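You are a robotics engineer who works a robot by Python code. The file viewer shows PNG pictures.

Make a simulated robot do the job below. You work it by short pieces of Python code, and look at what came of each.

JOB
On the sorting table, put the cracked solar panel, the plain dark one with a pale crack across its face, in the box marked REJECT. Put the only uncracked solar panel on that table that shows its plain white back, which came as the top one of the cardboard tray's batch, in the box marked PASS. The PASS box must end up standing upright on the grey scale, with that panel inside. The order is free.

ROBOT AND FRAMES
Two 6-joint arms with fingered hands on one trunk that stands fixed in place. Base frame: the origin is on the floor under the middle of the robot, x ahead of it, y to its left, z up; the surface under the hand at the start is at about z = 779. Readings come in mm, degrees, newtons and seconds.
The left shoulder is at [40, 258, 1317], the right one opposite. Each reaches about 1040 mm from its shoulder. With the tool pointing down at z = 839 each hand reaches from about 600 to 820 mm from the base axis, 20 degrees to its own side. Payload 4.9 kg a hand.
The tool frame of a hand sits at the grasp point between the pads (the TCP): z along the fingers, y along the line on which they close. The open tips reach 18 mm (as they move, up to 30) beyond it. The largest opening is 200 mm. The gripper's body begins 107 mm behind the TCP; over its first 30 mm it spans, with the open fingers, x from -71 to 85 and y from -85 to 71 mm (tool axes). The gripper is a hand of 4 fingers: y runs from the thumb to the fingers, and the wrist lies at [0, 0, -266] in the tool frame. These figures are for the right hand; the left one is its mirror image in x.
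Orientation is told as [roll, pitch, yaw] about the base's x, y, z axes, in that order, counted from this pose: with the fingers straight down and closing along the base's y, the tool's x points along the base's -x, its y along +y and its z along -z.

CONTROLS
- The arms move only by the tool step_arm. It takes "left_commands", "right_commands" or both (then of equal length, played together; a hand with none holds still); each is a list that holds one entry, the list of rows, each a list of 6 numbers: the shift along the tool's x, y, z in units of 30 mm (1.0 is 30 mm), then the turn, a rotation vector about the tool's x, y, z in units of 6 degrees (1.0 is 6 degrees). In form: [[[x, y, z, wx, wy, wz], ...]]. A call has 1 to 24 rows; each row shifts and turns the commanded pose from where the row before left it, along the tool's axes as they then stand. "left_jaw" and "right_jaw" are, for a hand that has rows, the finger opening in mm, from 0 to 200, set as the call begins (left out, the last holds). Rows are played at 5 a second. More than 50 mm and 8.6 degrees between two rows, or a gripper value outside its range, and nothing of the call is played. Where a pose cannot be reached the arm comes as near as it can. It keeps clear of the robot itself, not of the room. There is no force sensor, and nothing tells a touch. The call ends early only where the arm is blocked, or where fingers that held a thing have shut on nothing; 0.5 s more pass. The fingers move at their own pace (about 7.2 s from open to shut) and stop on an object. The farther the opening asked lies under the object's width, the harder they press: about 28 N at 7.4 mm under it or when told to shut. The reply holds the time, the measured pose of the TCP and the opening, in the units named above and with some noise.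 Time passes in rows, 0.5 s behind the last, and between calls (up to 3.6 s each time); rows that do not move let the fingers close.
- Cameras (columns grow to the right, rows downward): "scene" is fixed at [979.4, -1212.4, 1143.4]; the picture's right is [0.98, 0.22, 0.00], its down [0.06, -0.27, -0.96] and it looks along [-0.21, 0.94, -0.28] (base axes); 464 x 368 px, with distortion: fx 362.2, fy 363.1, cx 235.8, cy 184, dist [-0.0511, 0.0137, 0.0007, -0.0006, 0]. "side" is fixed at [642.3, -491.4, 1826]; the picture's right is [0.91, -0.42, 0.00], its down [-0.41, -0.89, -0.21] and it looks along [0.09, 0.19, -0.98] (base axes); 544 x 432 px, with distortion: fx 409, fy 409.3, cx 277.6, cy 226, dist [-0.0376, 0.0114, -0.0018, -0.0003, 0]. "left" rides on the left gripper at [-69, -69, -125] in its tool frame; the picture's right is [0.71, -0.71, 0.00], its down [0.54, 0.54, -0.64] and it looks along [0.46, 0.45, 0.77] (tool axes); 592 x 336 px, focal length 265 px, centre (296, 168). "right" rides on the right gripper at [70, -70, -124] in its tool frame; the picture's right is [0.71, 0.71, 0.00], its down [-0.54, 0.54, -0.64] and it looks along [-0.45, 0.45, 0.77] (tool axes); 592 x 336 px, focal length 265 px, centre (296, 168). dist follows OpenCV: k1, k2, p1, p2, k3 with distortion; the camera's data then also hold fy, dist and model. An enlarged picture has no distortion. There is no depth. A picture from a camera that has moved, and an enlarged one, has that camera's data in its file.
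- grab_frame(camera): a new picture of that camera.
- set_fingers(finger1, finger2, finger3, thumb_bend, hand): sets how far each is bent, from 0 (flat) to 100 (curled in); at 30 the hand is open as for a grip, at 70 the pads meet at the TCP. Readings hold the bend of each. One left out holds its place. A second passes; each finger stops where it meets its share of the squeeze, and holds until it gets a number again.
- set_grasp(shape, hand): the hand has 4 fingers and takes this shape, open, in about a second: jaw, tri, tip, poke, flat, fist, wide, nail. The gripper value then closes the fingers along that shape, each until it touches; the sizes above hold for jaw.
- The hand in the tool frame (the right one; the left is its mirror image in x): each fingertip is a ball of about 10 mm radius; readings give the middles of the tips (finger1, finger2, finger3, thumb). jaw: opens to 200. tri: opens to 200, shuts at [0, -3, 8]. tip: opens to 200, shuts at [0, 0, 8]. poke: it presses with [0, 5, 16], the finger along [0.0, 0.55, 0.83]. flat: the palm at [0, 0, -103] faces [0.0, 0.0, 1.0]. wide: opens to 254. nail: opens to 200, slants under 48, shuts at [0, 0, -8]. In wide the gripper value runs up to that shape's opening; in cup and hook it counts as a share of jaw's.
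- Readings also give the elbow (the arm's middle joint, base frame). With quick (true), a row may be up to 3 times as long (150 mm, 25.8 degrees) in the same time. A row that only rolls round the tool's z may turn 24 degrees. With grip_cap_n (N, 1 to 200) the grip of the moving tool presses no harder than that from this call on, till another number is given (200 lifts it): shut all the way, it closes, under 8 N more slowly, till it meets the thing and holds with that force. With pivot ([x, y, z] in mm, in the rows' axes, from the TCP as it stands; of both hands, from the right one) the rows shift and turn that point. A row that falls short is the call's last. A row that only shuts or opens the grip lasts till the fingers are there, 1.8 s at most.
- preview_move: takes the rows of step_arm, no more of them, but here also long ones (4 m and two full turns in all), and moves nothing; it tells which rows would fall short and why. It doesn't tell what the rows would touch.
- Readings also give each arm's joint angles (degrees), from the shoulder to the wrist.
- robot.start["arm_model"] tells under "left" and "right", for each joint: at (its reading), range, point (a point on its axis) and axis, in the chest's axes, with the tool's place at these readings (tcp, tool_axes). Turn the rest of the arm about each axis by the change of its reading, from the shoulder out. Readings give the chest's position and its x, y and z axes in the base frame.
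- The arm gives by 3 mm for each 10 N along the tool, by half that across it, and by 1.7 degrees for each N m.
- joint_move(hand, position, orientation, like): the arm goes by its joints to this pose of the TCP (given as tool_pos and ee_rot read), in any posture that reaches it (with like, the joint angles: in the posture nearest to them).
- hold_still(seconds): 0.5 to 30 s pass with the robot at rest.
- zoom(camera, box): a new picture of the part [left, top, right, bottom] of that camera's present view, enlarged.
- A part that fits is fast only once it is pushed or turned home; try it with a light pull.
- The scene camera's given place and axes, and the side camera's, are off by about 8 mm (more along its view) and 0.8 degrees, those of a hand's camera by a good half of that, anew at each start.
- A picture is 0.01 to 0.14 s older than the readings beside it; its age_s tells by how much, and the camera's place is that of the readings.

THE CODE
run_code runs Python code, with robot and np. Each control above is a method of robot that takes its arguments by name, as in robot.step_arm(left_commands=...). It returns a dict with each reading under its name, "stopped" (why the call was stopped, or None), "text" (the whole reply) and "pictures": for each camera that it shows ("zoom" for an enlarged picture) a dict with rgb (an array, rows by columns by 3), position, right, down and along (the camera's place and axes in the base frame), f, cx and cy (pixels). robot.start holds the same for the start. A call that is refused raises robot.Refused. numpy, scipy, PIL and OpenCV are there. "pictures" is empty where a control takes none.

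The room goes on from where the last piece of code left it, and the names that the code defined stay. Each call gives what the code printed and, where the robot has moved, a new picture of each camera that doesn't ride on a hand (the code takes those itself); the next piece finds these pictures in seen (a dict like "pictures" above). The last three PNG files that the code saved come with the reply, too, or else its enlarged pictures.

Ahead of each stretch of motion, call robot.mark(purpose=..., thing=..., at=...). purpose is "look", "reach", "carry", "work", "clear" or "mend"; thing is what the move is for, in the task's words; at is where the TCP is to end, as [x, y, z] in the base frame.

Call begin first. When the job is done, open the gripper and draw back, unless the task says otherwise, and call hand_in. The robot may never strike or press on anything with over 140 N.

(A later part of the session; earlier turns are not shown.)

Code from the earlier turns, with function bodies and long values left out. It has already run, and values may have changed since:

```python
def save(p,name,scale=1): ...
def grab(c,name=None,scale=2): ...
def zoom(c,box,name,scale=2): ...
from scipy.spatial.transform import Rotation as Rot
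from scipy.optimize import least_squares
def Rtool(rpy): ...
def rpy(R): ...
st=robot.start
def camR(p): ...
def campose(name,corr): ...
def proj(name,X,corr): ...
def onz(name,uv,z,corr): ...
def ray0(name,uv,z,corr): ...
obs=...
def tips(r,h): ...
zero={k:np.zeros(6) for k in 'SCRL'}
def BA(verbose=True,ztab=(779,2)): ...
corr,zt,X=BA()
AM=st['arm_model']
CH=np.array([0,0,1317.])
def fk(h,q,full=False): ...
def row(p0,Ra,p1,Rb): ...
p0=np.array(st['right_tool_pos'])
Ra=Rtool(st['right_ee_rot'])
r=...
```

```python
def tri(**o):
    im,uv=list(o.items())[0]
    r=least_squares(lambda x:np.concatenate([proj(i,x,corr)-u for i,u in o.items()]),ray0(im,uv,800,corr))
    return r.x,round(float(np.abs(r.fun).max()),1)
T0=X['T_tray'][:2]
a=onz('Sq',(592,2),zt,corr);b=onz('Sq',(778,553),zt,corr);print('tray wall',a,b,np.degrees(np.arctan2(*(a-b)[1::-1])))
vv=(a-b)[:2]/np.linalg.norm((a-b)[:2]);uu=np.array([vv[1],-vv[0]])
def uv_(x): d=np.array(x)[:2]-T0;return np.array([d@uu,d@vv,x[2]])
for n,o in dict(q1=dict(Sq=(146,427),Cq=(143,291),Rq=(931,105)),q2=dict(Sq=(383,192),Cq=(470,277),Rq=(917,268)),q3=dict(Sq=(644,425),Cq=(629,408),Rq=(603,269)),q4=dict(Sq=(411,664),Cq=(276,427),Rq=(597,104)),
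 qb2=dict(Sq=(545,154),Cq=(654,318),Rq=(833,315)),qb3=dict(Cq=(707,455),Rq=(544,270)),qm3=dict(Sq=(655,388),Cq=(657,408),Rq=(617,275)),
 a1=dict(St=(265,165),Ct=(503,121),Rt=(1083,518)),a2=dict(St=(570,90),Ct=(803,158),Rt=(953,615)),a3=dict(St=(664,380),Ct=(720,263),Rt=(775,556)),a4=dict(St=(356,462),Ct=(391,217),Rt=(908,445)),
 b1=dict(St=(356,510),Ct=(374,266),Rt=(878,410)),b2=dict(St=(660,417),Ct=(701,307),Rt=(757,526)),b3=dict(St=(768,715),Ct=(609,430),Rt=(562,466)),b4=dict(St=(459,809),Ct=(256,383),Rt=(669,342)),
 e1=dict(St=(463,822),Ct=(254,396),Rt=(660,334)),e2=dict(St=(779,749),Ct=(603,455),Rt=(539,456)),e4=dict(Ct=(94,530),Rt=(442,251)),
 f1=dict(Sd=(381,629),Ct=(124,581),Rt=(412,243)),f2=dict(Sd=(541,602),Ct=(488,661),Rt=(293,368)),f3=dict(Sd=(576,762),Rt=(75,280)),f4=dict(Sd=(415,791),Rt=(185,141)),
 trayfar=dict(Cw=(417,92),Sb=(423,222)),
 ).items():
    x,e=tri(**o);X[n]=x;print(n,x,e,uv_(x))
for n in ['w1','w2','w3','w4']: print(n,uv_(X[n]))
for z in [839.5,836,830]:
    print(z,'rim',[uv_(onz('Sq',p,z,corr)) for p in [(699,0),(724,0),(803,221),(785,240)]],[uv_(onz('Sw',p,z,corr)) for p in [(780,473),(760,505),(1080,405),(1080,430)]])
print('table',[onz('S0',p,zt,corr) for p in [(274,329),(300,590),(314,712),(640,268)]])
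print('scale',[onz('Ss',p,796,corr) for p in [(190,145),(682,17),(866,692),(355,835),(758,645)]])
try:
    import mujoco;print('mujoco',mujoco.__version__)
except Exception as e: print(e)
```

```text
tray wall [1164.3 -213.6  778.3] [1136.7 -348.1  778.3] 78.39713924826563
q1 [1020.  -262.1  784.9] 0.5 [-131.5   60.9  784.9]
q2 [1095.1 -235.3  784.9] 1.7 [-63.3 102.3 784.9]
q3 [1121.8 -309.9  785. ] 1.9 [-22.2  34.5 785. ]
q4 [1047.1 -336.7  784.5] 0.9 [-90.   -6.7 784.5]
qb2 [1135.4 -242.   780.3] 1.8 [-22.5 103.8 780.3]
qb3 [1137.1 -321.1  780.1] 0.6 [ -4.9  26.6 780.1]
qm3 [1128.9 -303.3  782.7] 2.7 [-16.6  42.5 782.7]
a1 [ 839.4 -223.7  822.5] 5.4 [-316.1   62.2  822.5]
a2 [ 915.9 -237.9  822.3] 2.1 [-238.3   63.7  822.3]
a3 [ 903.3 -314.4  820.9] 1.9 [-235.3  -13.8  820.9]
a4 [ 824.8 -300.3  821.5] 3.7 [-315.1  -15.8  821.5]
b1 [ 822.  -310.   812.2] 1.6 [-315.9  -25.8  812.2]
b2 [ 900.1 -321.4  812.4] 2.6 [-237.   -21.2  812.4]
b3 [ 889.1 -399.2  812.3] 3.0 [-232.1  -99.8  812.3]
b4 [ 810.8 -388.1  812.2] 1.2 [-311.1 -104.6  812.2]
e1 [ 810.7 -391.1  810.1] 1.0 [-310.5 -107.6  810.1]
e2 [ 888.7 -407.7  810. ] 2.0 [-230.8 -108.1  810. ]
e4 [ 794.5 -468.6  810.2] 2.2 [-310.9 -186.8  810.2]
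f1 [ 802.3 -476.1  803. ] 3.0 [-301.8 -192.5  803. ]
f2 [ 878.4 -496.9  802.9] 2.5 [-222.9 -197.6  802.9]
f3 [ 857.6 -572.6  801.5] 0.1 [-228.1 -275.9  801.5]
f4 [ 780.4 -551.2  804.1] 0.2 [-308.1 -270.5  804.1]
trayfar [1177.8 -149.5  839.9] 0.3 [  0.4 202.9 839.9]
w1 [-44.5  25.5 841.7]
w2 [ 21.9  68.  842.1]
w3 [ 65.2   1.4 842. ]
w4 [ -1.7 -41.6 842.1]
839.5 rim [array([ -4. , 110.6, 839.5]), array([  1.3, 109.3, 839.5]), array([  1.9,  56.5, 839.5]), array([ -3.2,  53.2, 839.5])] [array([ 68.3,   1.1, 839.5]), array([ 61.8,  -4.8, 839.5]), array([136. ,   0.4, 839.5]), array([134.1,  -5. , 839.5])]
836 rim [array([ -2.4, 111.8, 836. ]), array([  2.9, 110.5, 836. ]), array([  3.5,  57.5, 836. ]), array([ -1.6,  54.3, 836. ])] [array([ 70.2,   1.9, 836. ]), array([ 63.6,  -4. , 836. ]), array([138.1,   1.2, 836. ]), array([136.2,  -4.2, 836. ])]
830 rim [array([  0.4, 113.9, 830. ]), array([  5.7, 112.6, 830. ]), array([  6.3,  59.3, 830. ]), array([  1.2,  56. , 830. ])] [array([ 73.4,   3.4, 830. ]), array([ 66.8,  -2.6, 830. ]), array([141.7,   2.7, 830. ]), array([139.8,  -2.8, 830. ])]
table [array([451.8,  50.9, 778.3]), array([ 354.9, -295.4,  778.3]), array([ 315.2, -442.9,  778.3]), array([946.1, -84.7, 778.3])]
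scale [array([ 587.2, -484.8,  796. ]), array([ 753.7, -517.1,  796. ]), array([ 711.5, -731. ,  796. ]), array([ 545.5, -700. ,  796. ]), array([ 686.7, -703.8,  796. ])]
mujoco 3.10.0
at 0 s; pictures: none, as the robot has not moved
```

```python
IDX=[0,1,3,4,5,6]
def ik(h,pos,R,q0):
    lo=np.array([AM[h]['range'][i][0] for i in IDX]);hi=np.array([AM[h]['range'][i][1] for i in IDX])
    def full(x): q=np.zeros(7);q[IDX]=x;return q
    def res(x):
        p,Rt=fk(h,full(x));return np.concatenate([p-pos,5*np.degrees(Rot.from_matrix(Rt.T@R).as_rotvec())])
    s=least_squares(res,np.clip(np.array(q0,float)[IDX],lo+.01,hi-.01),bounds=(lo,hi),max_nfev=60)
    return full(s.x),np.linalg.norm(s.fun)
def allik(h,pos,R,n=24):
    rng=np.random.default_rng(0);S=[]
    for k in range(n):
        q0=[rng.uniform(*r) if r[1]>r[0] else 0 for r in AM[h]['range']]
        q,e=ik(h,np.array(pos,float),R,q0)
        if e<.5 and not any(np.abs(q-s).max()<2 for s in S): S.append(q)
    return S
def Raim(az,pitch,roll=90):
    # tool z heads along azimuth az, 'pitch' below the horizontal; roll 90 = thumb on top
    return Rot.from_euler('z',az,degrees=True).as_matrix()@Rot.from_euler('y',-(90-pitch),degrees=True).as_matrix()@Rtool([0,0,roll])
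K={'c-66':([728,-149,806],Rtool([0,0,-66])),'c24':([728,-149,806],Rtool([0,0,24])),'c114':([728,-149,806],Rtool([0,0,114])),
'rej17':([645,-292,810],Rtool([0,0,17])),
'hook':([928,-150,824],Raim(4,44)),'pinch':([780,-115,822],Raim(-12,84)),
'edge120':([420,-430,822],Rtool([0,0,119.5])),'edge30':([345,-410,822],Rtool([0,0,29.5])),
'corner':([290,-436,806],Raim(-15.5,14)),'corner2':([330,-290,806],Raim(-15.5,14)),'corner3':([250,-580,806],Raim(-15.5,14)),'mid':([650,-350,920],Raim(-8,18)),'scoop':([950,-323,840],Raim(-4,22)),
'pick':([450,-480,860],Rtool([0,0,100])),'scale':([655,-585,840],Rtool([0,0,79]))}
for k,(p,R) in K.items():
    print(k,rpy(R))
    for q in allik('right',p,R,14): print('   ',q)
```

```text
c-66 [  0.   0. -66.]
    [ 47.1  -9.2   0.   44.5 137.  112.4 125.8]
    [  47.2   -9.2    0.    44.5   30.5 -112.3   19.3]
c24 [ 0.  0. 24.]
    [ 47.1  -9.2   0.   44.5 137.  112.3  35.8]
    [  47.2   -9.2    0.    44.4   30.5 -112.3  -70.7]
c114 [  0.   0. 114.]
    [ 47.1  -9.2   0.   44.5 137.  112.3 -54.2]
    [  47.2   -9.2    0.    44.5   30.5 -112.3 -160.7]
rej17 [ 0.  0. 17.]
    [ 29.5   3.8   0.   74.9 135.4 131.6  23.9]
    [  29.5    3.8    0.    74.8   51.5 -131.6  -60. ]
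hook [-46.   0.  94.]
    [ 54.   -7.3   0.   23.4 162.3  36.8  -4.2]
    [  54.    -7.3    0.    23.4    1.2  -36.8 -165.3]
pinch [-6.  0. 78.]
    [ 57.3 -11.6   0.   28.1 142.2  96.4  -6.7]
    [  57.3  -11.6    0.    28.    20.6  -96.3 -128.3]
edge120 [  0.    0.  119.5]
    [-53.7 134.7   0.  113.9 -90.   29.1   5.8]
    [  -8.5   45.2    0.   113.9   87.3 -122.  -150.5]
edge30 [ 0.   0.  29.5]
    [ -26.2   65.     0.   125.7 -155.    98.6   62.6]
    [ -47.6  114.9    0.   125.7 -120.3   46.6  103.7]
    [-26.2  64.9   0.  125.7  85.4 -98.7 -57. ]
corner [-76.   -0.   74.5]
    [-64.1  29.3   0.  116.9  62.   43.8 126.2]
    [-64.1  29.3   0.  116.9 -95.3 -43.8 -31. ]
corner2 [-76.   -0.   74.5]
    [ -57.1  -10.1    0.   118.6 -146.9  -20.1  -25.5]
    [-57.1 -10.1   0.  118.7  23.   20.1 144.3]
corner3 [-76.   -0.   74.5]
mid [-72.  -0.  82.]
    [-10.7  13.2   0.  112.9 159.6  37.4  15.1]
    [ -10.7   13.1    0.   112.9   -1.1  -37.5 -145.7]
scoop [-68.  -0.  86.]
    [  46.6    3.6    0.    26.6   -2.1   -6.2 -172. ]
pick [  0.   0. 100.]
    [-46.7 127.    0.  108.5 -84.2  40.4   6. ]
    [  -3.3   53.     0.   108.5   95.1 -121.1 -133.6]
scale [ 0.  0. 79.]
    [ 42.2  29.8   0.   49.5 162.4 117.2 -47.3]
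    [  42.2   29.8    0.    49.4   61.1 -117.2 -148.6]
at 0 s; pictures: none, as the robot has not moved
```

```python
import mujoco,time
def mk(mt,mb):
    hw=62.5e-3
    walls=''.join(f'<geom type="box" size="{sx} {sy} .025" pos="{px} {py} -.025" friction="{mb}" mass=".2"/>' for sx,sy,px,py in [(hw,.0015,-hw,-.0015),(hw,.0015,-hw,-.1235),(.0015,hw,-.0015,-hw),(.0015,hw,-.1235,-hw)])
    xml=f'''<mujoco><option timestep="0.001" cone="elliptic" impratio="10"/><default><geom solref="0.004 1" solimp="0.95 0.99 0.001"/></default><worldbody>
<geom type="plane" size="1 1 .1" pos="0 0 .7783" contype="2" conaffinity="2"/>
<geom type="box" size=".0025 .1 .03075" pos=".0025 .1 .80905" friction="{mt}" contype="2" conaffinity="2"/>
<geom type="box" size=".14 .0025 .03075" pos=".14 .0025 .80905" friction="{mt}" contype="2" conaffinity="2"/>
<body name="m" mocap="true" pos="-.1 0 .83"/>
<body name="b" pos="-.1 0 .83"><freejoint/>{walls}<geom type="box" size="{hw} {hw} .0015" pos="{-hw} {-hw} -.0485" friction="{mb}" mass=".2"/></body>
<body name="p" pos=".0102 .0133 .8409" euler="0 0 32.7"><freejoint/><geom type="box" size=".04 .04 .0011" mass=".025" friction=".1" contype="3" conaffinity="3"/></body>
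</worldbody><equality><weld body1="m" body2="b" solref="0.004 1" solimp=".99 .999 .001"/></equality></mujoco>'''
    m=mujoco.MjModel.from_xml_string(xml);return m,mujoco.MjData(m)
def boxrot(psi,beta,roll=0): return Rot.from_euler('ZYX',[psi,beta,roll],degrees=True)*Rot.from_euler('z',-45,degrees=True)
class Sim:
    def __init__(s,mt,mb,pose):
        s.m,s.d=mk(mt,mb);s.pose=np.array(pose,float);s.set(s.pose);s.d.qpos[:3]=s.d.mocap_pos[0];s.d.qpos[3:7]=s.d.mocap_quat[0]
    def set(s,p):
        s.d.mocap_pos[0]=p[:3]/1000;s.d.mocap_quat[0]=np.roll(boxrot(*p[3:]).as_quat(),1)
    def go(s,T=.8,**k):
        p1=s.pose.copy()
        for n,x in k.items(): p1[['u','v','z','psi','beta','roll'].index(n)]=x
        n=int(T*200)
        for i in range(n+30):
            a=min(1,(i+1)/n);a=a*a*(3-2*a);s.set(s.pose+(p1-s.pose)*a);mujoco.mj_step(s.m,s.d,5)
        s.pose=p1;return s.state()
    def state(s):
        q=s.d.qpos;c=q[7:10]*1000;Rb=Rot.from_quat(np.roll(q[3:7],-1));Rp=Rot.from_quat(np.roll(q[10:14],-1))
        ins=-Rb.inv().apply(c-q[:3]*1000)
        return np.array([*c,Rp.as_euler('ZYX',degrees=True)[0]-45,np.degrees(np.arccos(Rp.as_matrix()[2,2])),*ins])
def trial(mt,mb,g=6,psi=0,beta=8,d=35,dv=-2,roll=0,vb=False,v0=13):
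    tb=np.tan(np.radians(beta));z0=839.8-2-30*tb
    s=Sim(mt,mb,[-g,v0,z0,psi,beta,roll]);L=[s.go(.1)]
    L.append(s.go(z=839.8+(65+g)*tb+1));L.append(s.go(u=-g-d,v=v0+dv));L.append(s.go(z=z0))
    c=L[-1];L.append(s.go(u=-g,v=c[1]+12*np.tan(np.radians(psi))));L.append(s.go(z=865))
    if vb:
        for l in L: print('  ',l)
    return L
t=time.time();trial(.8,.8,vb=True);print(time.time()-t)
for mt,mb in [(.4,.4),(1,1),(1,.6),(.6,1)]:
    for g,beta in [(6,8),(12,4),(2,11),(20,0)]:
        L=trial(mt,mb,g=g,beta=beta);print(mt,mb,g,beta,L[2][:4],L[4],L[5][5:])
```

```text
[ 10.2  13.3 840.9 -12.3   0.  -10.4 -10.8  -9.5]
   [ 10.   13.4 849.3 -11.8   9.1 -11.1 -11.6  -0.8]
   [-21.1  12.9 849.   -7.8   8.4 -12.7 -15.4  -1. ]
   [-20.9  12.8 839.9  -8.2   2.6 -12.1 -14.7  -9.1]
   [-16.7  16.7 840.6 -21.8   1.1  10.9   5.4  -5.5]
   [-16.7  16.8 867.6 -21.5   8.   10.5   5.   -1.1]
0.18125200271606445
0.4 0.4 6 8 [-16.9  12.9 848.6  -8.3] [-14.2  15.7 840.6 -19.    1.4   8.4   4.4  -5.8] [ 8.   4.  -1.1]
0.4 0.4 12 4 [-17.9  13.3 845.1  -8.5] [-15.8  16.  840.4 -17.6   2.    4.8   1.   -4.4] [ 4.6  0.8 -1.1]
0.4 0.4 2 11 [ -8.2  11.9 850.4  -8.2] [ -7.2  12.2 840.6 -11.8   2.2   5.1   4.5  -7.5] [ 4.4  3.7 -1.1]
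0.4 0.4 20 0 [-18.7  12.1 841.5 -11.4] [-17.2  14.5 840.3 -19.    2.2  -0.3  -3.7  -2.5] [ -3.  -10.8   4.9]
1 1 6 8 [-22.1  12.9 849.1  -7.8] [-16.9  16.6 840.6 -22.1   1.1  11.    5.6  -5.5] [10.6  5.2 -1.1]
1 1 12 4 [-21.5  13.6 845.2  -7.6] [-18.   17.3 840.4 -19.7   1.8   7.1   1.8  -4.2] [ 6.9  1.6 -1.1]
1 1 2 11 [-22.6  12.6 852.   -7.7] [-15.7  15.6 840.8 -20.2   0.2  12.9   8.5  -6.1] [12.3  8.  -1.1]
1 1 20 0 [-20.5  12.  841.5 -12. ] [-18.6  14.9 840.2 -20.8   2.1   1.1  -3.1  -2.4] [ 0.7 -3.4  0.7]
1 0.6 6 8 [ -6.   11.5 847.8  -8. ] [ -6.2  11.7 840.6  -9.8   2.8   1.    0.7  -6.9] [-0.5 -3.9  0.9]
1 0.6 12 4 [  7.1  10.2 840.9  -8.7] [  7.1  10.2 840.9  -8.7   0.  -13.2 -13.2  -6.5] [-14.3 -15.8   5.5]
1 0.6 2 11 [ -6.   11.3 850.2  -7.8] [ -6.6  11.7 840.6 -10.7   2.4   4.5   4.1  -7.6] [ 3.   2.7 -1.1]
1 0.6 20 0 [  9.7  12.2 840.9 -11.1] [  9.7  12.2 840.9 -11.1   0.  -21.  -21.   -3.1] [-21.7 -23.4   9.9]
0.6 1 6 8 [-22.9  12.7 849.1  -8.4] [-13.5  13.9 840.6 -22.8   1.4   6.8   5.   -5.9] [ 6.4  4.6 -1.1]
0.6 1 12 4 [-22.7  13.3 845.3  -8.3] [-16.4  15.9 840.4 -22.3   1.8   5.2   1.5  -4.4] [ 5.   1.3 -1.1]
0.6 1 2 11 [-23.1  12.4 852.1  -8.4] [ -9.6  11.7 840.7 -15.    1.4   6.1   6.9  -7.1] [ 5.4  6.3 -1.1]
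0.6 1 20 0 [-22.8  11.9 841.5 -11.5] [-18.9  14.9 840.2 -22.4   2.1   1.3  -2.9  -2.4] [ 0.9 -3.3  0.4]
at 0 s; pictures: none, as the robot has not moved
```

```python
from scipy.spatial.transform import Slerp
from scipy.ndimage import gaussian_filter1d
cmd={h:(np.array(st[h+'_tool_pos']),Rtool(st[h+'_ee_rot'])) for h in ['left','right']}
last=st
def show(r,h='right'):
    global last
    last=r
    print('t',r['time'],'stop',r['stopped'],'pos',r[h+'_tool_pos'],'rot',r[h+'_ee_rot'],'gap',r[h+'_finger_gap'],'bend',r[h+'_bend']);print('  q',r[h+'_joint angles'],'tips',r[h+'_fingertips'])
    print('  cmd',cmd[h][0],rpy(cmd[h][1]))
    ex=[l for l in r['text'].split('\n') if not l.startswith(('time','left_','right_','chest'))]
    if ex: print('  ',ex)
def plan(wps,h='right',v=35,w=6.5,n=None,start=None,rnd=0.04,ease=True):
    W=[start or cmd[h]]
    for p,R in wps: W.append((np.array(p,float),W[-1][1] if R is None else R))
    c=[0]
    for a,b in zip(W,W[1:]): c.append(c[-1]+max(np.linalg.norm(b[0]-a[0])/v,np.degrees(Rot.from_matrix(a[1].T@b[1]).magnitude())/w,1e-6))
    c=np.array(c);s=np.linspace(0,c[-1],401)
    Pp=np.array([np.interp(s,c,[x[0][i] for x in W]) for i in range(3)]).T
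    Q=Slerp(c,Rot.from_matrix([x[1] for x in W]))(np.clip(s,0,c[-1])).as_quat()
    for i in range(1,len(Q)):
        if Q[i]@Q[i-1]<0: Q[i]*=-1
    A=np.hstack([Pp,Q])
    if rnd and len(W)>2:
        E=np.vstack([2*A[0]-A[:0:-1],A,2*A[-1]-A[-2::-1]]);A=gaussian_filter1d(E,rnd*400,axis=0)[400:801]
    n=n or int(np.ceil(c[-1]))+(2 if ease else 0)
    wt=np.ones(n)
    if ease and n>=3:
        wt[0]=wt[-1]=.4
        if n>=6: wt[1]=wt[-2]=.75
    f=np.cumsum(wt)/wt.sum()*400
    B=np.array([np.interp(f,np.arange(401),A[:,i]) for i in range(7)]).T
    poses=[W[0]]+[(b[:3],Rot.from_quat(b[3:]).as_matrix()) for b in B]
    return [[float(x) for x in row(*a,*b)] for a,b in zip(poses,poses[1:])],poses[1:]
def track(poses,q=None,h='right',every=1):
    q=np.array(last[h+'_joint angles']) if q is None else q
    for i,(p,R) in enumerate(poses):
        q,e=ik(h,p,R,q)
        if i%every==0 or i==len(poses)-1 or e>.5: print(i,p,rpy(R),q,round(e,1))
    return q
def go(wps,h='right',jaw=None,cap=None,pre=0,post=0,check=True,**k):
    rows,poses=plan(wps,h,**k);rows=[[0.]*6]*pre+rows+[[0.]*6]*post;poses=[cmd[h]]*pre+poses+[poses[-1]]*post
    for i in range(0,len(rows),24):
        a={h+'_commands':[rows[i:i+24]]}
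        if check:
            pv=robot.preview_move(**a)
            if 'would fall short' in pv['text']: print('PREVIEW',pv['text']);raise RuntimeError('short')
        if jaw is not None: a[h+'_jaw']=jaw
        if cap is not None: a['grip_cap_n']=cap
        r=robot.step_arm(**a);cmd[h]=poses[min(i+23,len(poses)-1)];show(r,h)
        if r['stopped']: raise RuntimeError('stopped')
    return r
def grip(jaw,cap=None,n=1,h='right'):
    a={h+'_commands':[[[0.]*6]*n],h+'_jaw':jaw}
    if cap is not None: a['grip_cap_n']=cap
    r=robot.step_arm(**a);show(r,h);return r
rows,poses=plan([([660,215,1040],None)],'left',v=30)
track(poses,h='left',every=4)
print(robot.preview_move(left_commands=[rows])['text'])
robot.mark(purpose='reach',thing='cracked solar panel',at=[728,-149,806])
show(robot.set_grasp(shape='nail',hand='right'))
robot.mark(purpose='clear',thing='left hand, to make room over the cracked solar panel',at=[660,215,1040])
r=robot.step_arm(left_commands=[rows],right_commands=[[[0.]*6]*len(rows)],right_jaw=92);cmd['left']=poses[-1];show(r,'left');show(r)
print(r['pictures'].keys())
```

```text
0 [ 733.6   21.5 1028. ] [  0.1   0.  -24.9] [  62.3  -20.8    0.    47.    46.3 -143.4  136.5] 0.0
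3 [ 708.    88.9 1032.2] [  0.1   0.  -24.9] [  54.3  -17.1    0.    63.3   62.9 -164.   147.9] 3.4
4 [ 698.6  113.3 1033.7] [  0.1   0.  -24.9] [  52.4  -15.4    0.    66.4   63.1 -164.   146.2] 16.3
5 [ 689.3  137.8 1035.2] [  0.1   0.  -24.9] [  50.3  -13.6    0.    70.    63.4 -164.   144.4] 28.2
6 [ 680.   162.3 1036.7] [  0.1   0.  -24.9] [  48.1  -11.7    0.    73.8   64.  -164.   142.7] 39.1
7 [ 670.7  186.8 1038.3] [  0.1   0.  -24.9] [  45.8   -9.5    0.    77.6   65.1 -164.   141.2] 49.0
8 [ 663.7  205.2 1039.4] [  0.1   0.  -24.9] [  44.2   -7.6    0.    80.4   66.4 -164.   140.3] 55.7
9 [ 660.  215. 1040.] [  0.1   0.  -24.9] [  43.3   -6.5    0.    81.8   67.3 -164.   139.9] 59.1
left hand would fall short: row 4, 5, 6, 7, 8, 9, 10 (row 4: joint 5 at its end (1 is at the shoulder); short by 6.0 mm and 0.0 degrees; no clear posture reaches the last pose from here; it does with the tool turned by [-13.0, -27.0, 0.0] degrees about the base axes)
left fingertips at the last pose, as now bent (base frame): [[759.0, 169.0, 1032.0], [706.0, 315.0, 1032.0], [560.0, 261.0, 1032.0], [613.0, 115.0, 1032.0]]
t 0.9 stop None pos [459.8, -524.1, 1055.4] rot [0.0, 0.0, -24.8] gap 199.9 bend [0.0, 30.0, 0.0, 30.0]
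  q [6.5, 80.7, 0.0, 109.7, -139.3, 123.1, 91.9] tips [[140.0, -0.4, -8.4], [0.3, 109.7, 7.8], [-141.0, -0.4, -8.2], [0.8, -109.9, 8.9]]
  cmd [ 459.8 -524.  1055.4] [  0.    0.  -24.8]
t 2.2 stop None pos [710.4, 81.1, 1030.8] rot [0.0, -0.3, -24.8] gap 199.7 bend [30.0, 30.0, 30.0, 30.0]
  q [54.4, -17.5, 0.0, 63.1, 62.8, -163.9, 148.2] tips [[-109.9, 0.3, 8.3], [-0.2, 109.8, 7.7], [110.3, 0.2, 7.6], [-0.5, -109.9, 8.2]]
  cmd [ 660.  215. 1040.] [  0.1   0.  -24.9]
   ['left hand out of reach, approached as far as the arm can: row 4 (row 4: joint 5 at its end (1 is at the shoulder); short by 6.0 mm and 0.0 degrees)', "left joints allow a turn about the tool's z of: [320.0, -20.0]", "right joints allow a turn about the tool's z of: [80.0, -260.0]"]
t 2.2 stop None pos [459.9, -524.3, 1055.3] rot [0.0, 0.0, -24.8] gap 130.7 bend [0.0, 47.0, 0.0, 41.0]
  q [6.5, 80.8, 0.0, 109.7, -139.2, 123.1, 91.9] tips [[145.9, -0.1, -13.0], [-0.4, 67.6, 8.2], [-145.9, 0.7, -13.2], [0.2, -78.8, 8.2]]
  cmd [ 459.8 -524.  1055.4] [  0.    0.  -24.8]
   ['left hand out of reach, approached as far as the arm can: row 4 (row 4: joint 5 at its end (1 is at the shoulder); short by 6.0 mm and 0.0 degrees)', "left joints allow a turn about the tool's z of: [320.0, -20.0]", "right joints allow a turn about the tool's z of: [80.0, -260.0]"]
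dict_keys([])
at 2 s; pictures: scene, side
```

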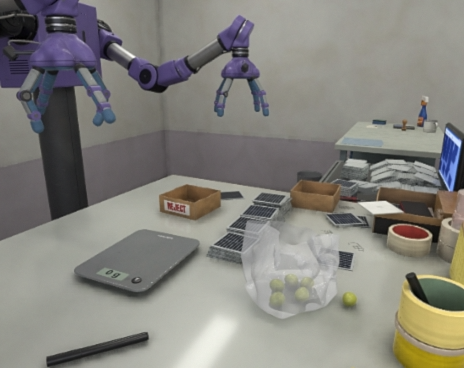

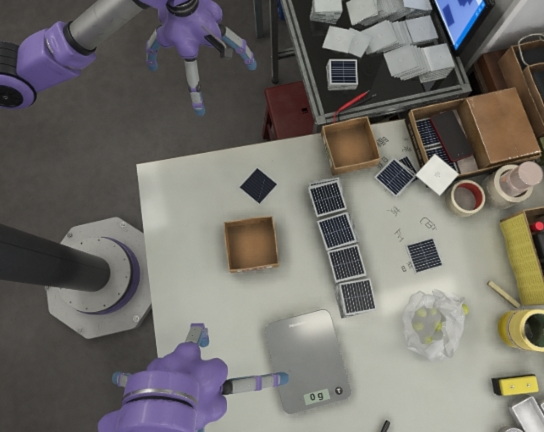

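```python
cmd['left']=(np.array(last['left_tool_pos']),Rtool(last['left_ee_rot']))
rows,poses=plan([([765,235,1025],None)],'left',v=30)
track(poses,h='left',every=2)
print(robot.preview_move(left_commands=[rows])['text'])
zoom('scene',[5,55,130,150],'Cf');zoom('right',[130,0,460,260],'Rf');grab('right','R1')
```

```text
0 [ 713.9   90.9 1030.4] [  0.   -0.3 -24.8] [  54.8  -16.5    0.    62.5   62.4 -162.6  146.8] 0.0
2 [ 729.   133.6 1028.8] [  0.   -0.3 -24.8] [  56.3  -12.     0.    60.5   62.8 -159.5  142. ] 0.0
4 [ 746.4  182.5 1027. ] [  0.   -0.3 -24.8] [  58.5   -7.     0.    56.8   61.5 -154.2  134.9] 0.0
6 [ 761.5  225.2 1025.4] [  0.   -0.3 -24.8] [  61.    -2.9    0.    52.1   59.1 -148.4  127.7] 0.0
7 [ 765.  235. 1025.] [  0.   -0.3 -24.8] [  61.7   -2.     0.    50.8   58.4 -146.9  125.9] 0.0
every row is in reach
left fingertips at the last pose, as now bent (base frame): [[865.0, 191.0, 1017.0], [811.0, 337.0, 1017.0], [665.0, 284.0, 1017.0], [719.0, 138.0, 1017.0]]
Cf (374, 464, 3) 1292.0 842.9 482.9
Rf (336, 592, 3) 342.5 297.3 217.1
at 3 s; pictures: scene, side, Cf.png, Rf.png, R1.png
```

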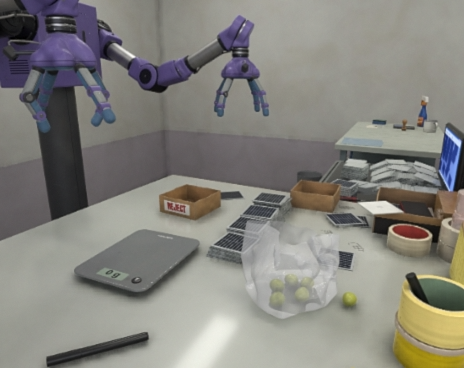

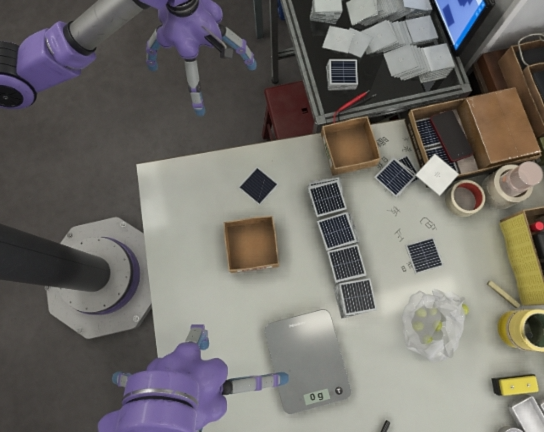

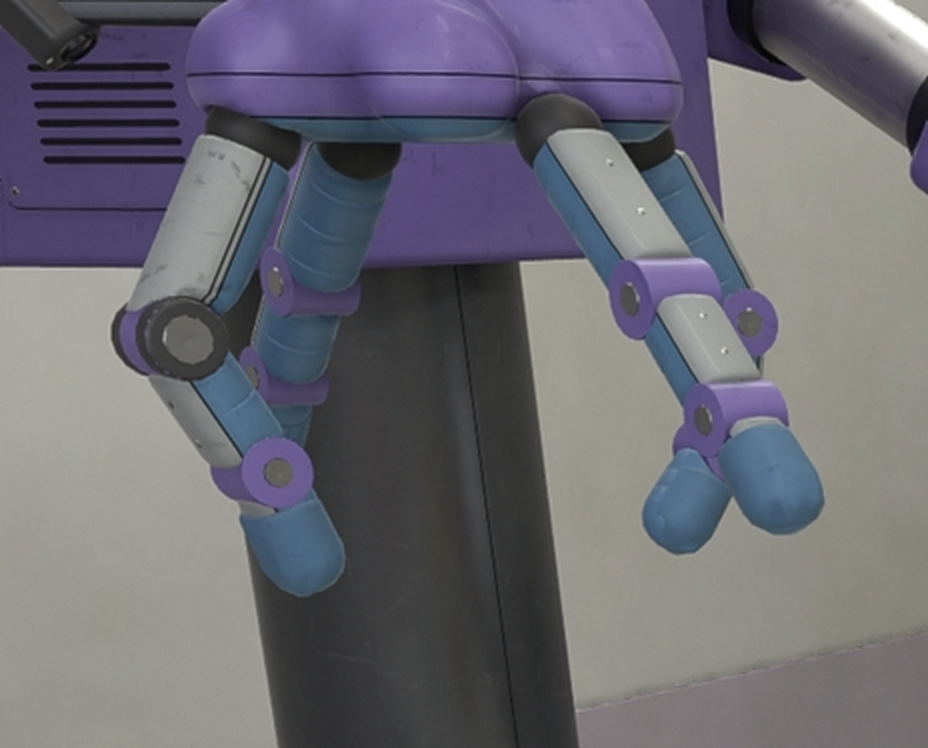

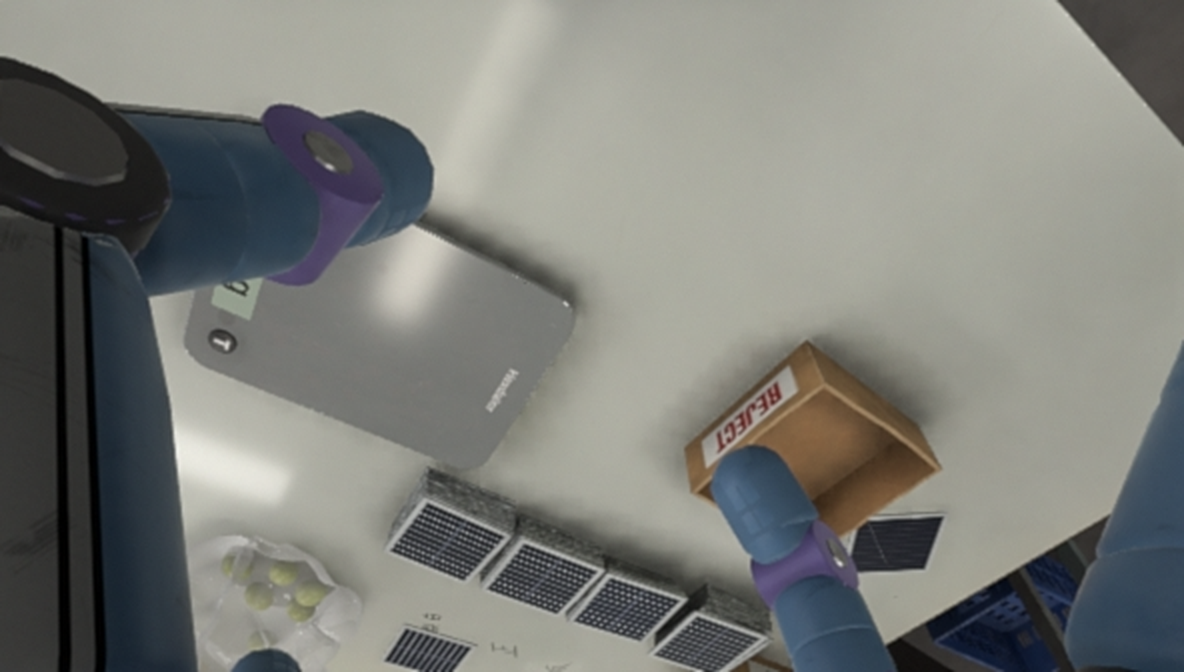

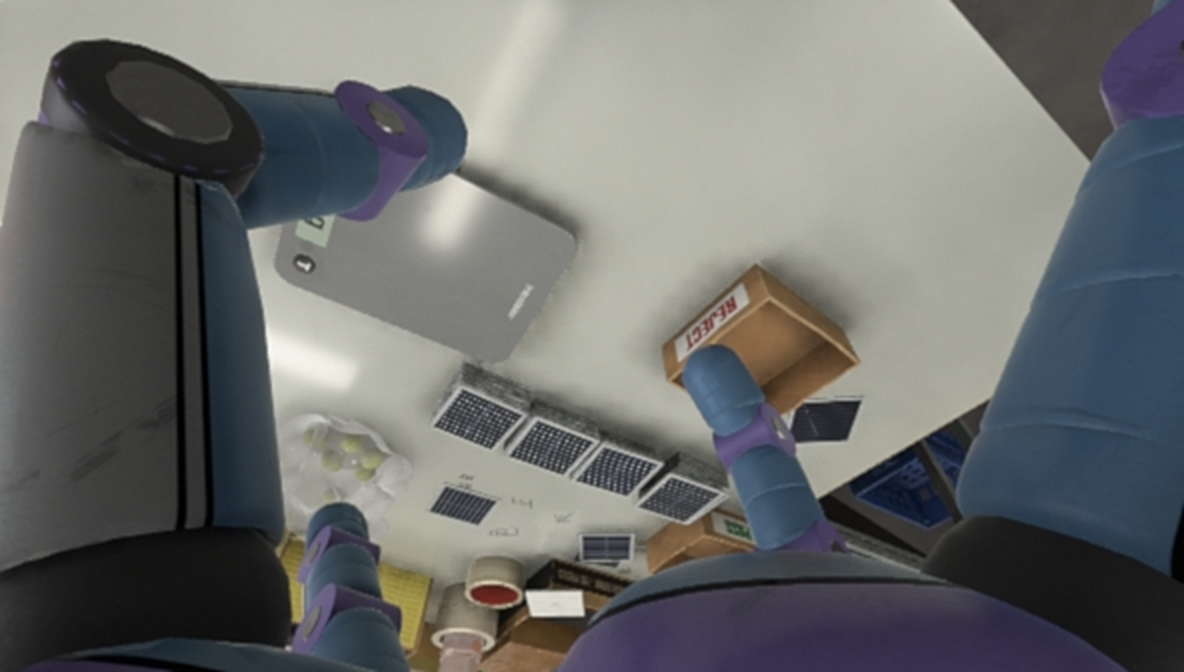

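```python
robot.mark(purpose='clear',thing='left hand, to make room over the cracked solar panel',at=[765,235,1025])
go([([765,235,1025],None)],'left',v=35)
cc=[onz('Sc',p,780.5,corr) for p in [(535,218),(775,414),(561,649),(322,450)]]
Cc0=np.mean(cc,0);print(Cc0,[np.degrees(np.arctan2(*(cc[(i+1)%4]-cc[i])[1::-1])) for i in range(4)])
robot.mark(purpose='reach',thing='cracked solar panel',at=[728,-149,797])
tp=np.array([Cc0[0],Cc0[1],905.]);q,e=ik('right',tp,Rtool([0,0,24.1]),[47,-9,0,44,30,-112,-70]);print(q,e)
try:
    r=robot.joint_move(hand='right',position=tp.tolist(),orientation=[0,0,24.1],like=q.tolist());cmd['right']=(tp,Rtool([0,0,24.1]));show(r)
    grab('right','R2')
except robot.Refused as ex: print('refused',ex)
```

```text
t 4.8 stop None pos [765.1, 236.0, 1023.6] rot [-0.1, 0.0, -24.8] gap 199.7 bend [30.0, 30.0, 30.0, 30.0]
  q [61.8, -1.8, 0.0, 50.4, 58.5, -147.0, 125.8] tips [[-109.9, 0.3, 8.3], [-0.2, 109.8, 7.7], [110.3, 0.2, 7.6], [-0.5, -109.9, 8.2]]
  cmd [ 765.  235. 1025.] [  0.   -0.3 -24.8]
   ["left joints allow a turn about the tool's z of: [290.0, -40.0]"]
[ 728.1 -148.8  780.5] [np.float64(-65.86637402781253), np.float64(-156.25516313991864), np.float64(114.14559528979652), np.float64(24.09789822008956)]
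[  48.8  -10.1    0.    55.8   41.9 -132.7  -59.5] 5.447686637907315e-13
t 13.4 stop None pos [728.1, -148.5, 905.2] rot [0.3, -0.2, 24.0] gap 91.6 bend [0.0, 52.0, 0.0, 52.0]
  q [48.6, -10.1, 0.0, 56.1, 42.1, -132.5, -59.5] tips [[145.9, -0.1, -13.0], [-0.3, 55.5, 8.2], [-145.9, 0.7, -13.2], [-0.1, -56.1, 7.4]]
  cmd [ 728.1 -148.8  905. ] [ 0.   0.  24.1]
at 13 s; pictures: scene, side, R2.png
```

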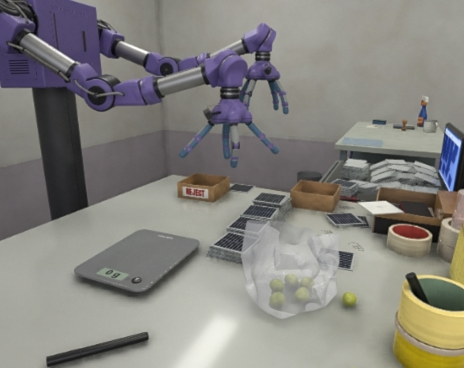

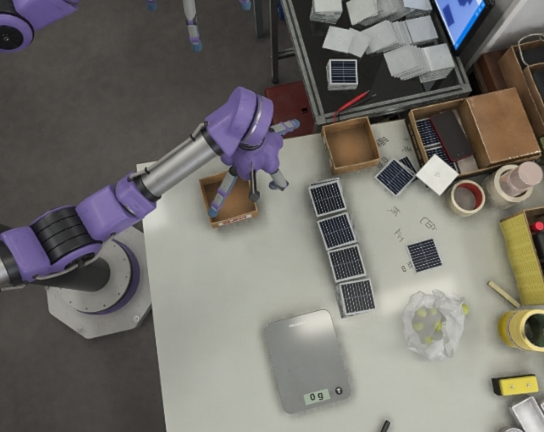

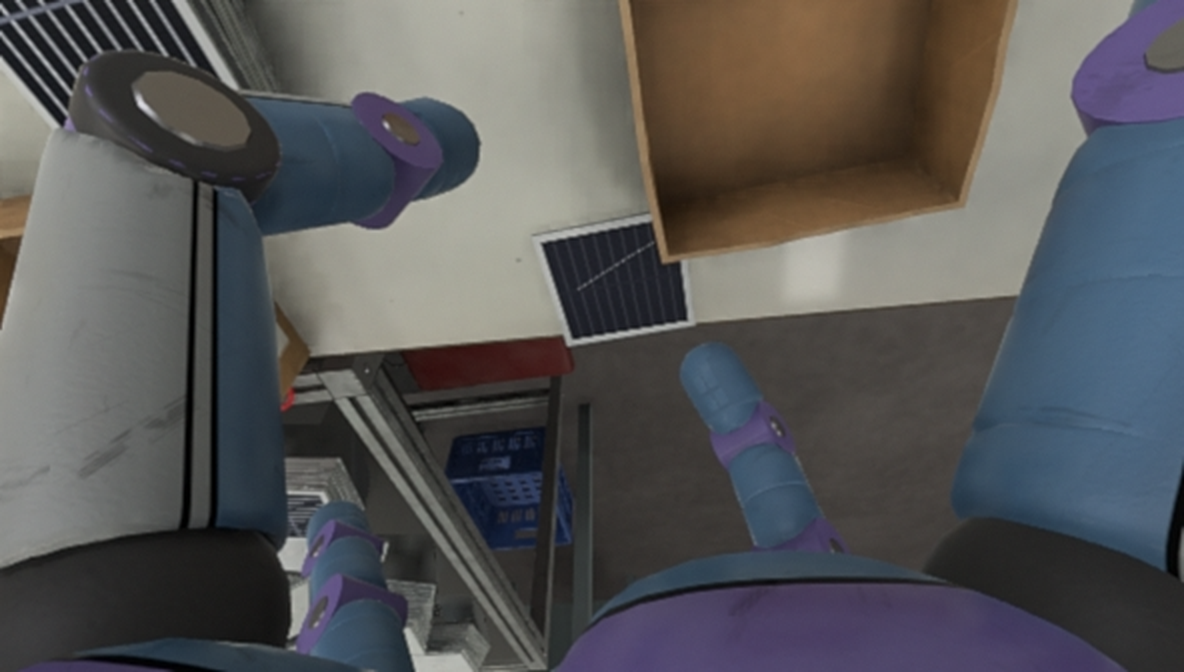

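```python
zoom('side',[185,155,280,232],'Sr2');zoom('scene',[172,155,260,222],'Cr2');zoom('right',[240,80,380,190],'Rc2')
```

```text
Sr2 (435, 544, 3) 2310.0 527.2 401.0
Cr2 (374, 464, 3) 1905.7 336.3 163.1
Rc2 (336, 592, 3) 809.5 253.2 268.8
at 13 s; pictures: Sr2.png, Cr2.png, Rc2.png
```

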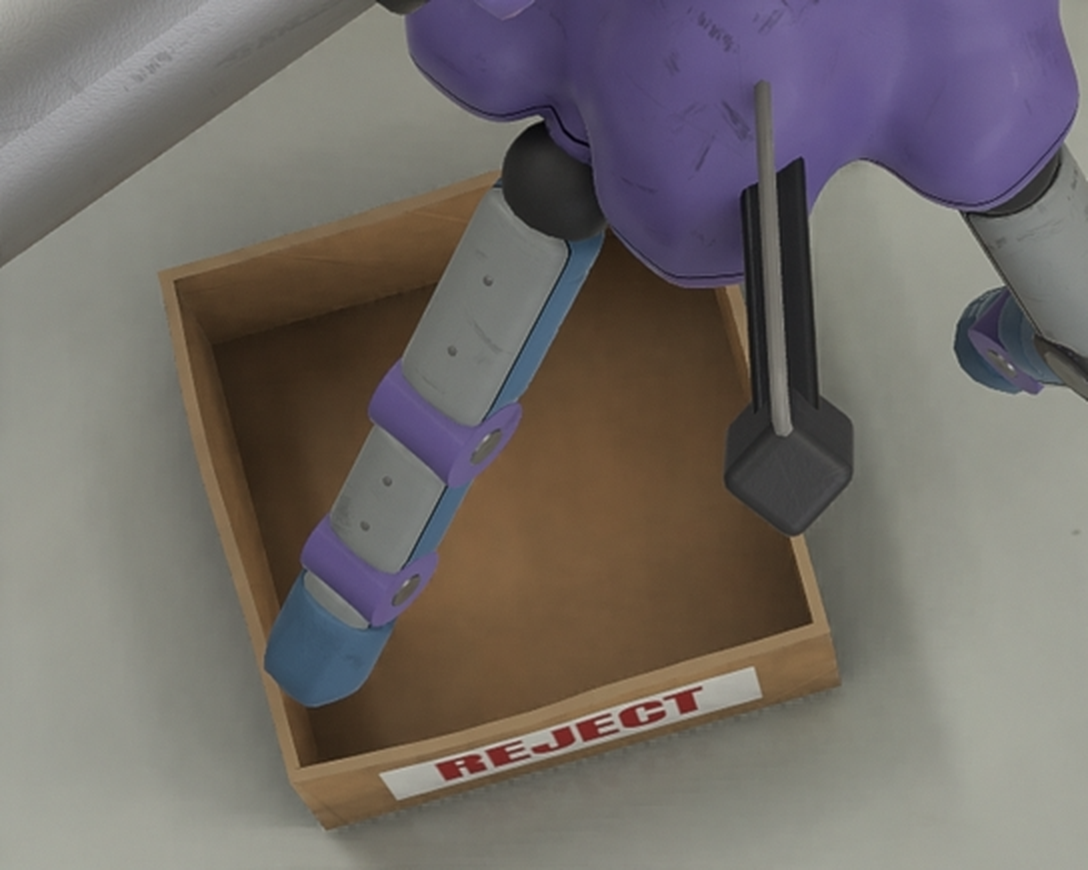

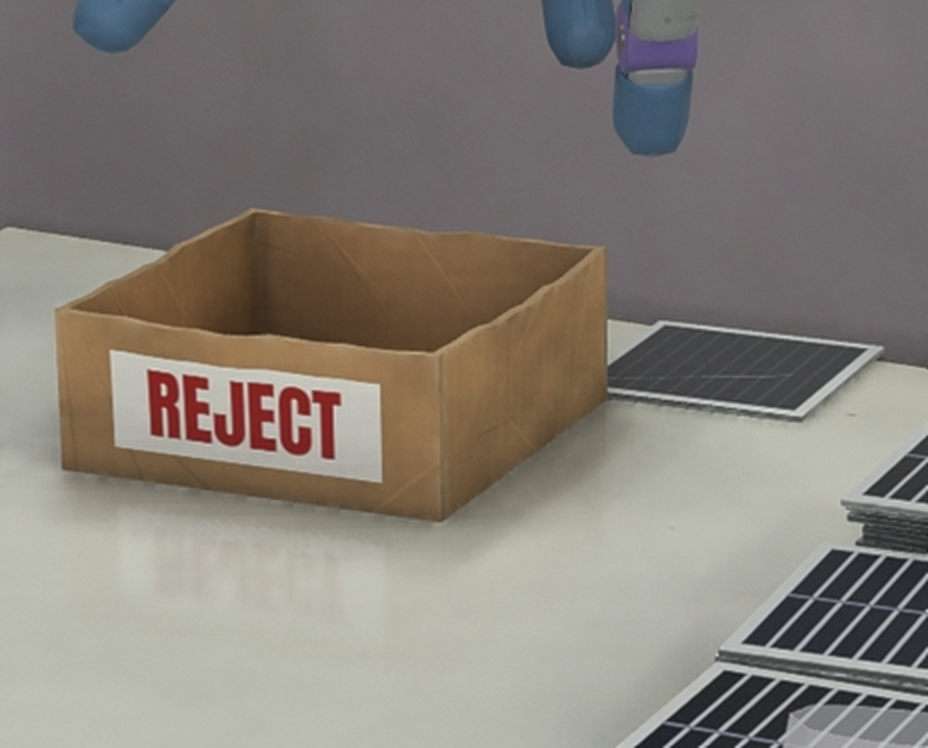

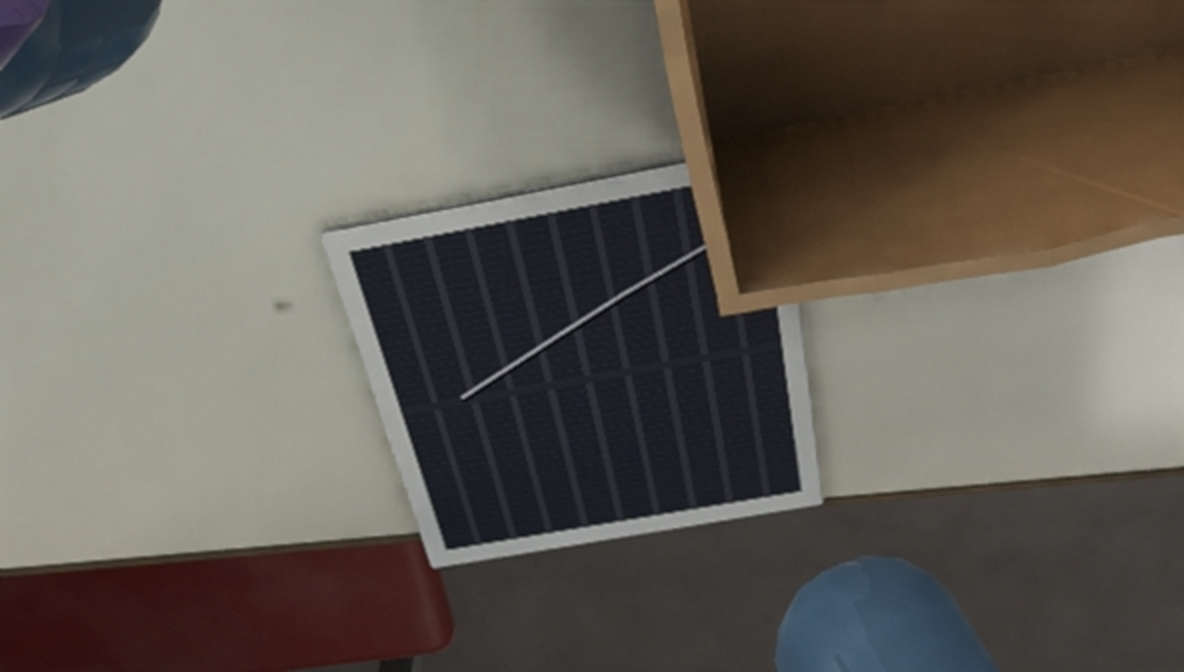

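```python
obs['T_s1']['Rc2']=(281,305);obs['T_s2']['R2']=(461,13)
obs['n_c1']=dict(Rc2=(434,568),Cr2=(884,345));obs['n_c2']=dict(Rc2=(322,233),Cr2=(802,415));obs['n_c4']=dict(Rc2=(823,503),Cr2=(659,320))
obs['n_r1']=dict(Sr2=(158,272),Cr2=(252,209),R2=(966,207));obs['n_r2']=dict(Rc2=(721,316),Cr2=(606,246))
obs['n_r3']=dict(Sr2=(829,631),Cr2=(440,355));obs['n_r4']=dict(Sr2=(291,781),Cr2=(55,310))
Xo=dict(X);corr,zt,X2=BA(False);X.update(X2)
print({k:np.round(v,2).tolist() for k,v in corr.items()},zt)
for n in X2:
    if n[:2]=='n_' or n[0] in 'wp' or n[:3]=='T_s': print(n,X[n],{im:np.round(proj(im,X[n],corr)-uv,1).tolist() for im,uv in obs[n].items()})
def sq(c):
    c=np.array(c);a=[np.arctan2(*(c[(i+1)%4]-c[i])[1::-1]) for i in range(4)]
    return c.mean(0),np.degrees(np.angle(np.exp(4j*np.array(a)).sum())/4)
print('rej',sq([X['n_r%d'%i] for i in (1,2,3,4)]),'home',sq([X['r%d'%i] for i in (1,2,3,4)]))
print('panel',sq([X['n_c1'],X['n_c2'],X['n_c2']+X['n_c4']-X['n_c1'],X['n_c4']]))
print('edge',[onz('Rc2',p,zt,corr) for p in [(0,569),(418,532),(825,496),(1183,466)]])
```

```text
{'S': [-5.71, -3.19, -6.09, 0.43, -0.48, 0.04], 'C': [5.58, -2.05, -10.63, -0.51, 0.13, -0.1], 'R': [-1.5, 7.16, 4.64, -0.34, -0.3, 0.27], 'L': [-1.07, 0.6, 1.88, -0.05, -0.11, 0.01]} 778.7605561628142
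w1 [1098.5 -314.5  842. ] {'Sw': [-1.1, -0.3], 'Cw': [0.3, 0.3], 'Rp': [-1.3, 0.9]}
w2 [1171.9 -286.   842.4] {'Sw': [1.3, -0.8], 'Cw': [-1.4, 0.3], 'Rp': [-0.3, -0.5]}
w3 [1201.1 -359.8  842.3] {'Sw': [0.2, 0.1], 'Cw': [0.1, -0.4], 'Rp': [0.2, -0.9]}
w4 [1127.1 -388.6  842.5] {'Sw': [-1.0, 0.8], 'Cw': [0.6, 0.5], 'Rp': [0.6, 3.0]}
p1 [947.5 -87.  828.4] {'Sp': [0.7, -0.5], 'Cp': [-1.0, 0.3]}
p2 [1069.3 -112.5  828.6] {'Sp': [0.2, -0.1], 'Cp': [-0.2, 0.1]}
p3 [1043.3 -234.3  829. ] {'Sp': [-1.8, 0.3], 'Cp': [1.9, -1.1], 'Rp': [-1.1, -0.8]}
p4 [ 922.4 -209.2  828.6] {'Sp': [0.4, 0.7], 'Cp': [0.8, -1.0], 'Rp': [1.2, -1.3]}
T_s1 [ 792.5 -100.6  778.6] {'Sc': [0.7, -0.3], 'Cc': [-0.5, -0.7], 'Rc2': [0.2, -0.2]}
T_s2 [ 760.7 -215.4  778.7] {'Sc': [0.5, -0.1], 'Cc': [-0.0, -0.5], 'R2': [0.8, -0.5]}
n_c1 [791.  -33.5 781.1] {'Rc2': [-0.5, 0.6], 'Cr2': [-1.2, 0.7]}
n_c2 [ 778.5 -112.4  781. ] {'Rc2': [-0.5, 0.5], 'Cr2': [-1.4, 0.6]}
n_c4 [712.3 -21.3 781. ] {'Rc2': [-0.2, 0.2], 'Cr2': [-0.4, 0.2]}
n_r1 [590.9 -83.3 828.7] {'Sr2': [-0.6, 0.4], 'Cr2': [-0.3, -0.7], 'R2': [-2.1, 0.0]}
n_r2 [ 714.3 -102.5  829. ] {'Rc2': [0.3, -0.3], 'Cr2': [0.9, -0.2]}
n_r3 [ 695.2 -225.7  828.9] {'Sr2': [0.6, -0.5], 'Cr2': [-1.1, 0.2]}
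n_r4 [ 571.9 -206.1  828.3] {'Sr2': [-0.5, 0.5], 'Cr2': [1.0, -0.1]}
rej (array([ 643.1, -154.4,  828.7]), np.float64(-8.876788114863208)) home (array([ 645.9, -293.7,  828.5]), np.float64(-17.518709916443747))
panel (array([745.4, -66.8, 781. ]), np.float64(-8.889012187920894))
edge [array([875.5, -64.2, 778.8]), array([790.9, -41.9, 778.8]), array([711.6, -21. , 778.8]), array([644.4,  -2.9, 778.8])]
at 13 s; pictures: none, as the robot has not moved
```

```python
pt=np.array([459.9,-524.3,1055.3]);Rt=Rtool([0,0,-24.8])
def joint(uR,uC,imR='R1',imC='Cf',y0=-70):
    r=least_squares(lambda a:np.concatenate([proj(imR,pt+Rt@[a[0],a[1],a[2]],corr)-uR,proj(imC,pt+Rt@[-a[0],a[1],a[2]],corr)-uC]),[12,y0,-30]);return r.x,r.fun
print('thumb mid',joint((167,103),(181,341)));print('thumb dist',joint((386,117),(277,472)))
print('f2 dist',joint((777,428),(690,450),y0=70))
def onplane(im,uv,ax,val):
    def f(a): x=np.insert(a,ax,val);return proj(im,pt+Rt@x,corr)-uv
    return least_squares(f,[0,-30]).x
print('thumb tip',onplane('Cf',(303,553),0,0),'base',onplane('Cf',(255,128),0,0),'f2 tip',onplane('Cf',(680,517),0,0),'f2 mid',onplane('Cf',(750,321),0,-13))
print('open thumb',onplane('Chr',(167,326),0,-15),onplane('Chr',(133,480),0,-12),'f2',onplane('Chr',(772,304),0,-13),onplane('Chr',(817,425),0,-12))
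for r_ in [R for R in ['R2']]: print([proj('R2',x,corr) for x in tips(last,'right')],[proj('R2',x,zero) for x in tips(last,'right')])
Rr=Rtool([0,0,-8.9])
rows,poses=plan([([643.1,-154.4,865],Rr),([643.1,-154.4,822],Rr)],v=20,w=4);q=track(poses,every=3)
rows,poses=plan([([643,-165,840],Rr),([645.9,-293.7,840],Rtool([0,0,-17.5])),([645.9,-293.7,822],None)],v=22,start=poses[-1]);q=track(poses,q,every=3)
```

```text
thumb mid (array([  8.8, -89.1, -53.2]), array([ 1.1, -0.2, -2.2, -1.2]))
thumb dist (array([  8.8, -69.5, -16.3]), array([ 2.3,  0.2, -3.1, -0.4]))
f2 dist (array([  9.6,  62.7, -15.5]), array([-9.5, -7.4,  9.3, -9.2]))
thumb tip [-60.9   8.1] base [ -56.6 -108.5] f2 tip [58.9  9. ] f2 mid [ 83. -52.]
open thumb [-94.1 -57.2] [-107.8  -17.4] f2 [ 91.6 -57.1] [104.8 -17.8]
[array([1317.7, -236.9]), array([709.3, 374.1]), array([339.6, 528.7]), array([439.5, 152.7])] [array([1257.4, -144.4]), array([699.3, 396.8]), array([336.6, 545. ]), array([437.1, 188.8])]
0 [ 724.3 -149.   903.2] [ 0.   0.  22.6] [  47.9  -10.2    0.    57.1   42.2 -133.3  -57.7] 0.0
3 [ 698.3 -150.7  890.9] [ 0.   0.  12.5] [  42.3  -10.8    0.    64.9   43.6 -137.3  -45.7] 0.0
6 [ 669.8 -152.6  877.6] [0.  0.  1.5] [  36.7  -11.6    0.    72.2   44.5 -140.5  -33.4] 0.0
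9 [ 644.1 -154.3  860.1] [ 0.   0.  -8.5] [  31.6  -12.2    0.    77.6   43.8 -141.1  -23.9] 0.0
12 [ 643.1 -154.4  822. ] [ 0.   0.  -8.9] [  30.1  -11.7    0.    74.5   38.2 -132.5  -29.2] 0.0
0 [ 643.1 -158.5  828.9] [ 0.   0.  -8.9] [  30.2  -11.4    0.    75.3   39.6 -134.2  -28.3] 0.0
3 [ 644.  -207.7  840. ] [  0.    0.  -11.8] [  30.4   -5.9    0.    77.7   47.4 -138.4  -24.1] 0.0
6 [ 645.3 -268.3  840. ] [  0.    0.  -15.8] [  30.5    1.2    0.    77.8   54.2 -138.8  -21.4] 0.0
9 [ 645.9 -293.7  822. ] [  0.    0.  -17.5] [  30.     4.1    0.    75.8   53.5 -134.2  -23.7] 0.0
at 13 s; pictures: none, as the robot has not moved
```

```python
robot.mark(purpose='mend',thing='REJECT box, back to its place',at=[643,-154,822])
go([([643.1,-154.4,872],Rr),([643.1,-154.4,822],Rr)],v=16,w=4,jaw=146,rnd=.03)
grab('right','R3')
if abs(last['right_tool_pos'][2]-822)<2:
    grip(110,cap=10,n=1)
    zoom('scene',[172,155,260,222],'Cr3')
```

```text
t 16.6 stop None pos [642.7, -154.7, 820.2] rot [0.1, 0.1, -9.1] gap 146.1 bend [0.0, 41.0, 0.0, 41.0]
  q [30.0, -11.7, 0.0, 74.6, 38.2, -132.6, -29.0] tips [[145.9, -0.1, -13.0], [-0.2, 83.1, 8.3], [-145.9, 0.7, -13.2], [0.5, -83.1, 8.3]]
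  cmd [ 643.1 -154.4  822. ] [ 0.   0.  -8.9]
   ["right joints allow a turn about the tool's z of: [200.0, -140.0]"]
t 17.9 stop None pos [642.8, -154.6, 820.4] rot [0.1, 0.1, -9.1] gap 117.8 bend [12.0, 47.0, 12.0, 46.0]
  q [30.0, -11.7, 0.0, 74.6, 38.2, -132.5, -29.0] tips [[134.6, 0.3, -5.5], [-0.3, 67.4, 7.9], [-135.1, 0.2, -4.1], [-0.4, -69.9, 7.8]]
  cmd [ 643.1 -154.4  822. ] [ 0.   0.  -8.9]
   ["right joints allow a turn about the tool's z of: [200.0, -140.0]"]
Cr3 (374, 464, 3) 1905.7 336.3 163.1
at 18 s; pictures: scene, side, R3.png, Cr3.png
```

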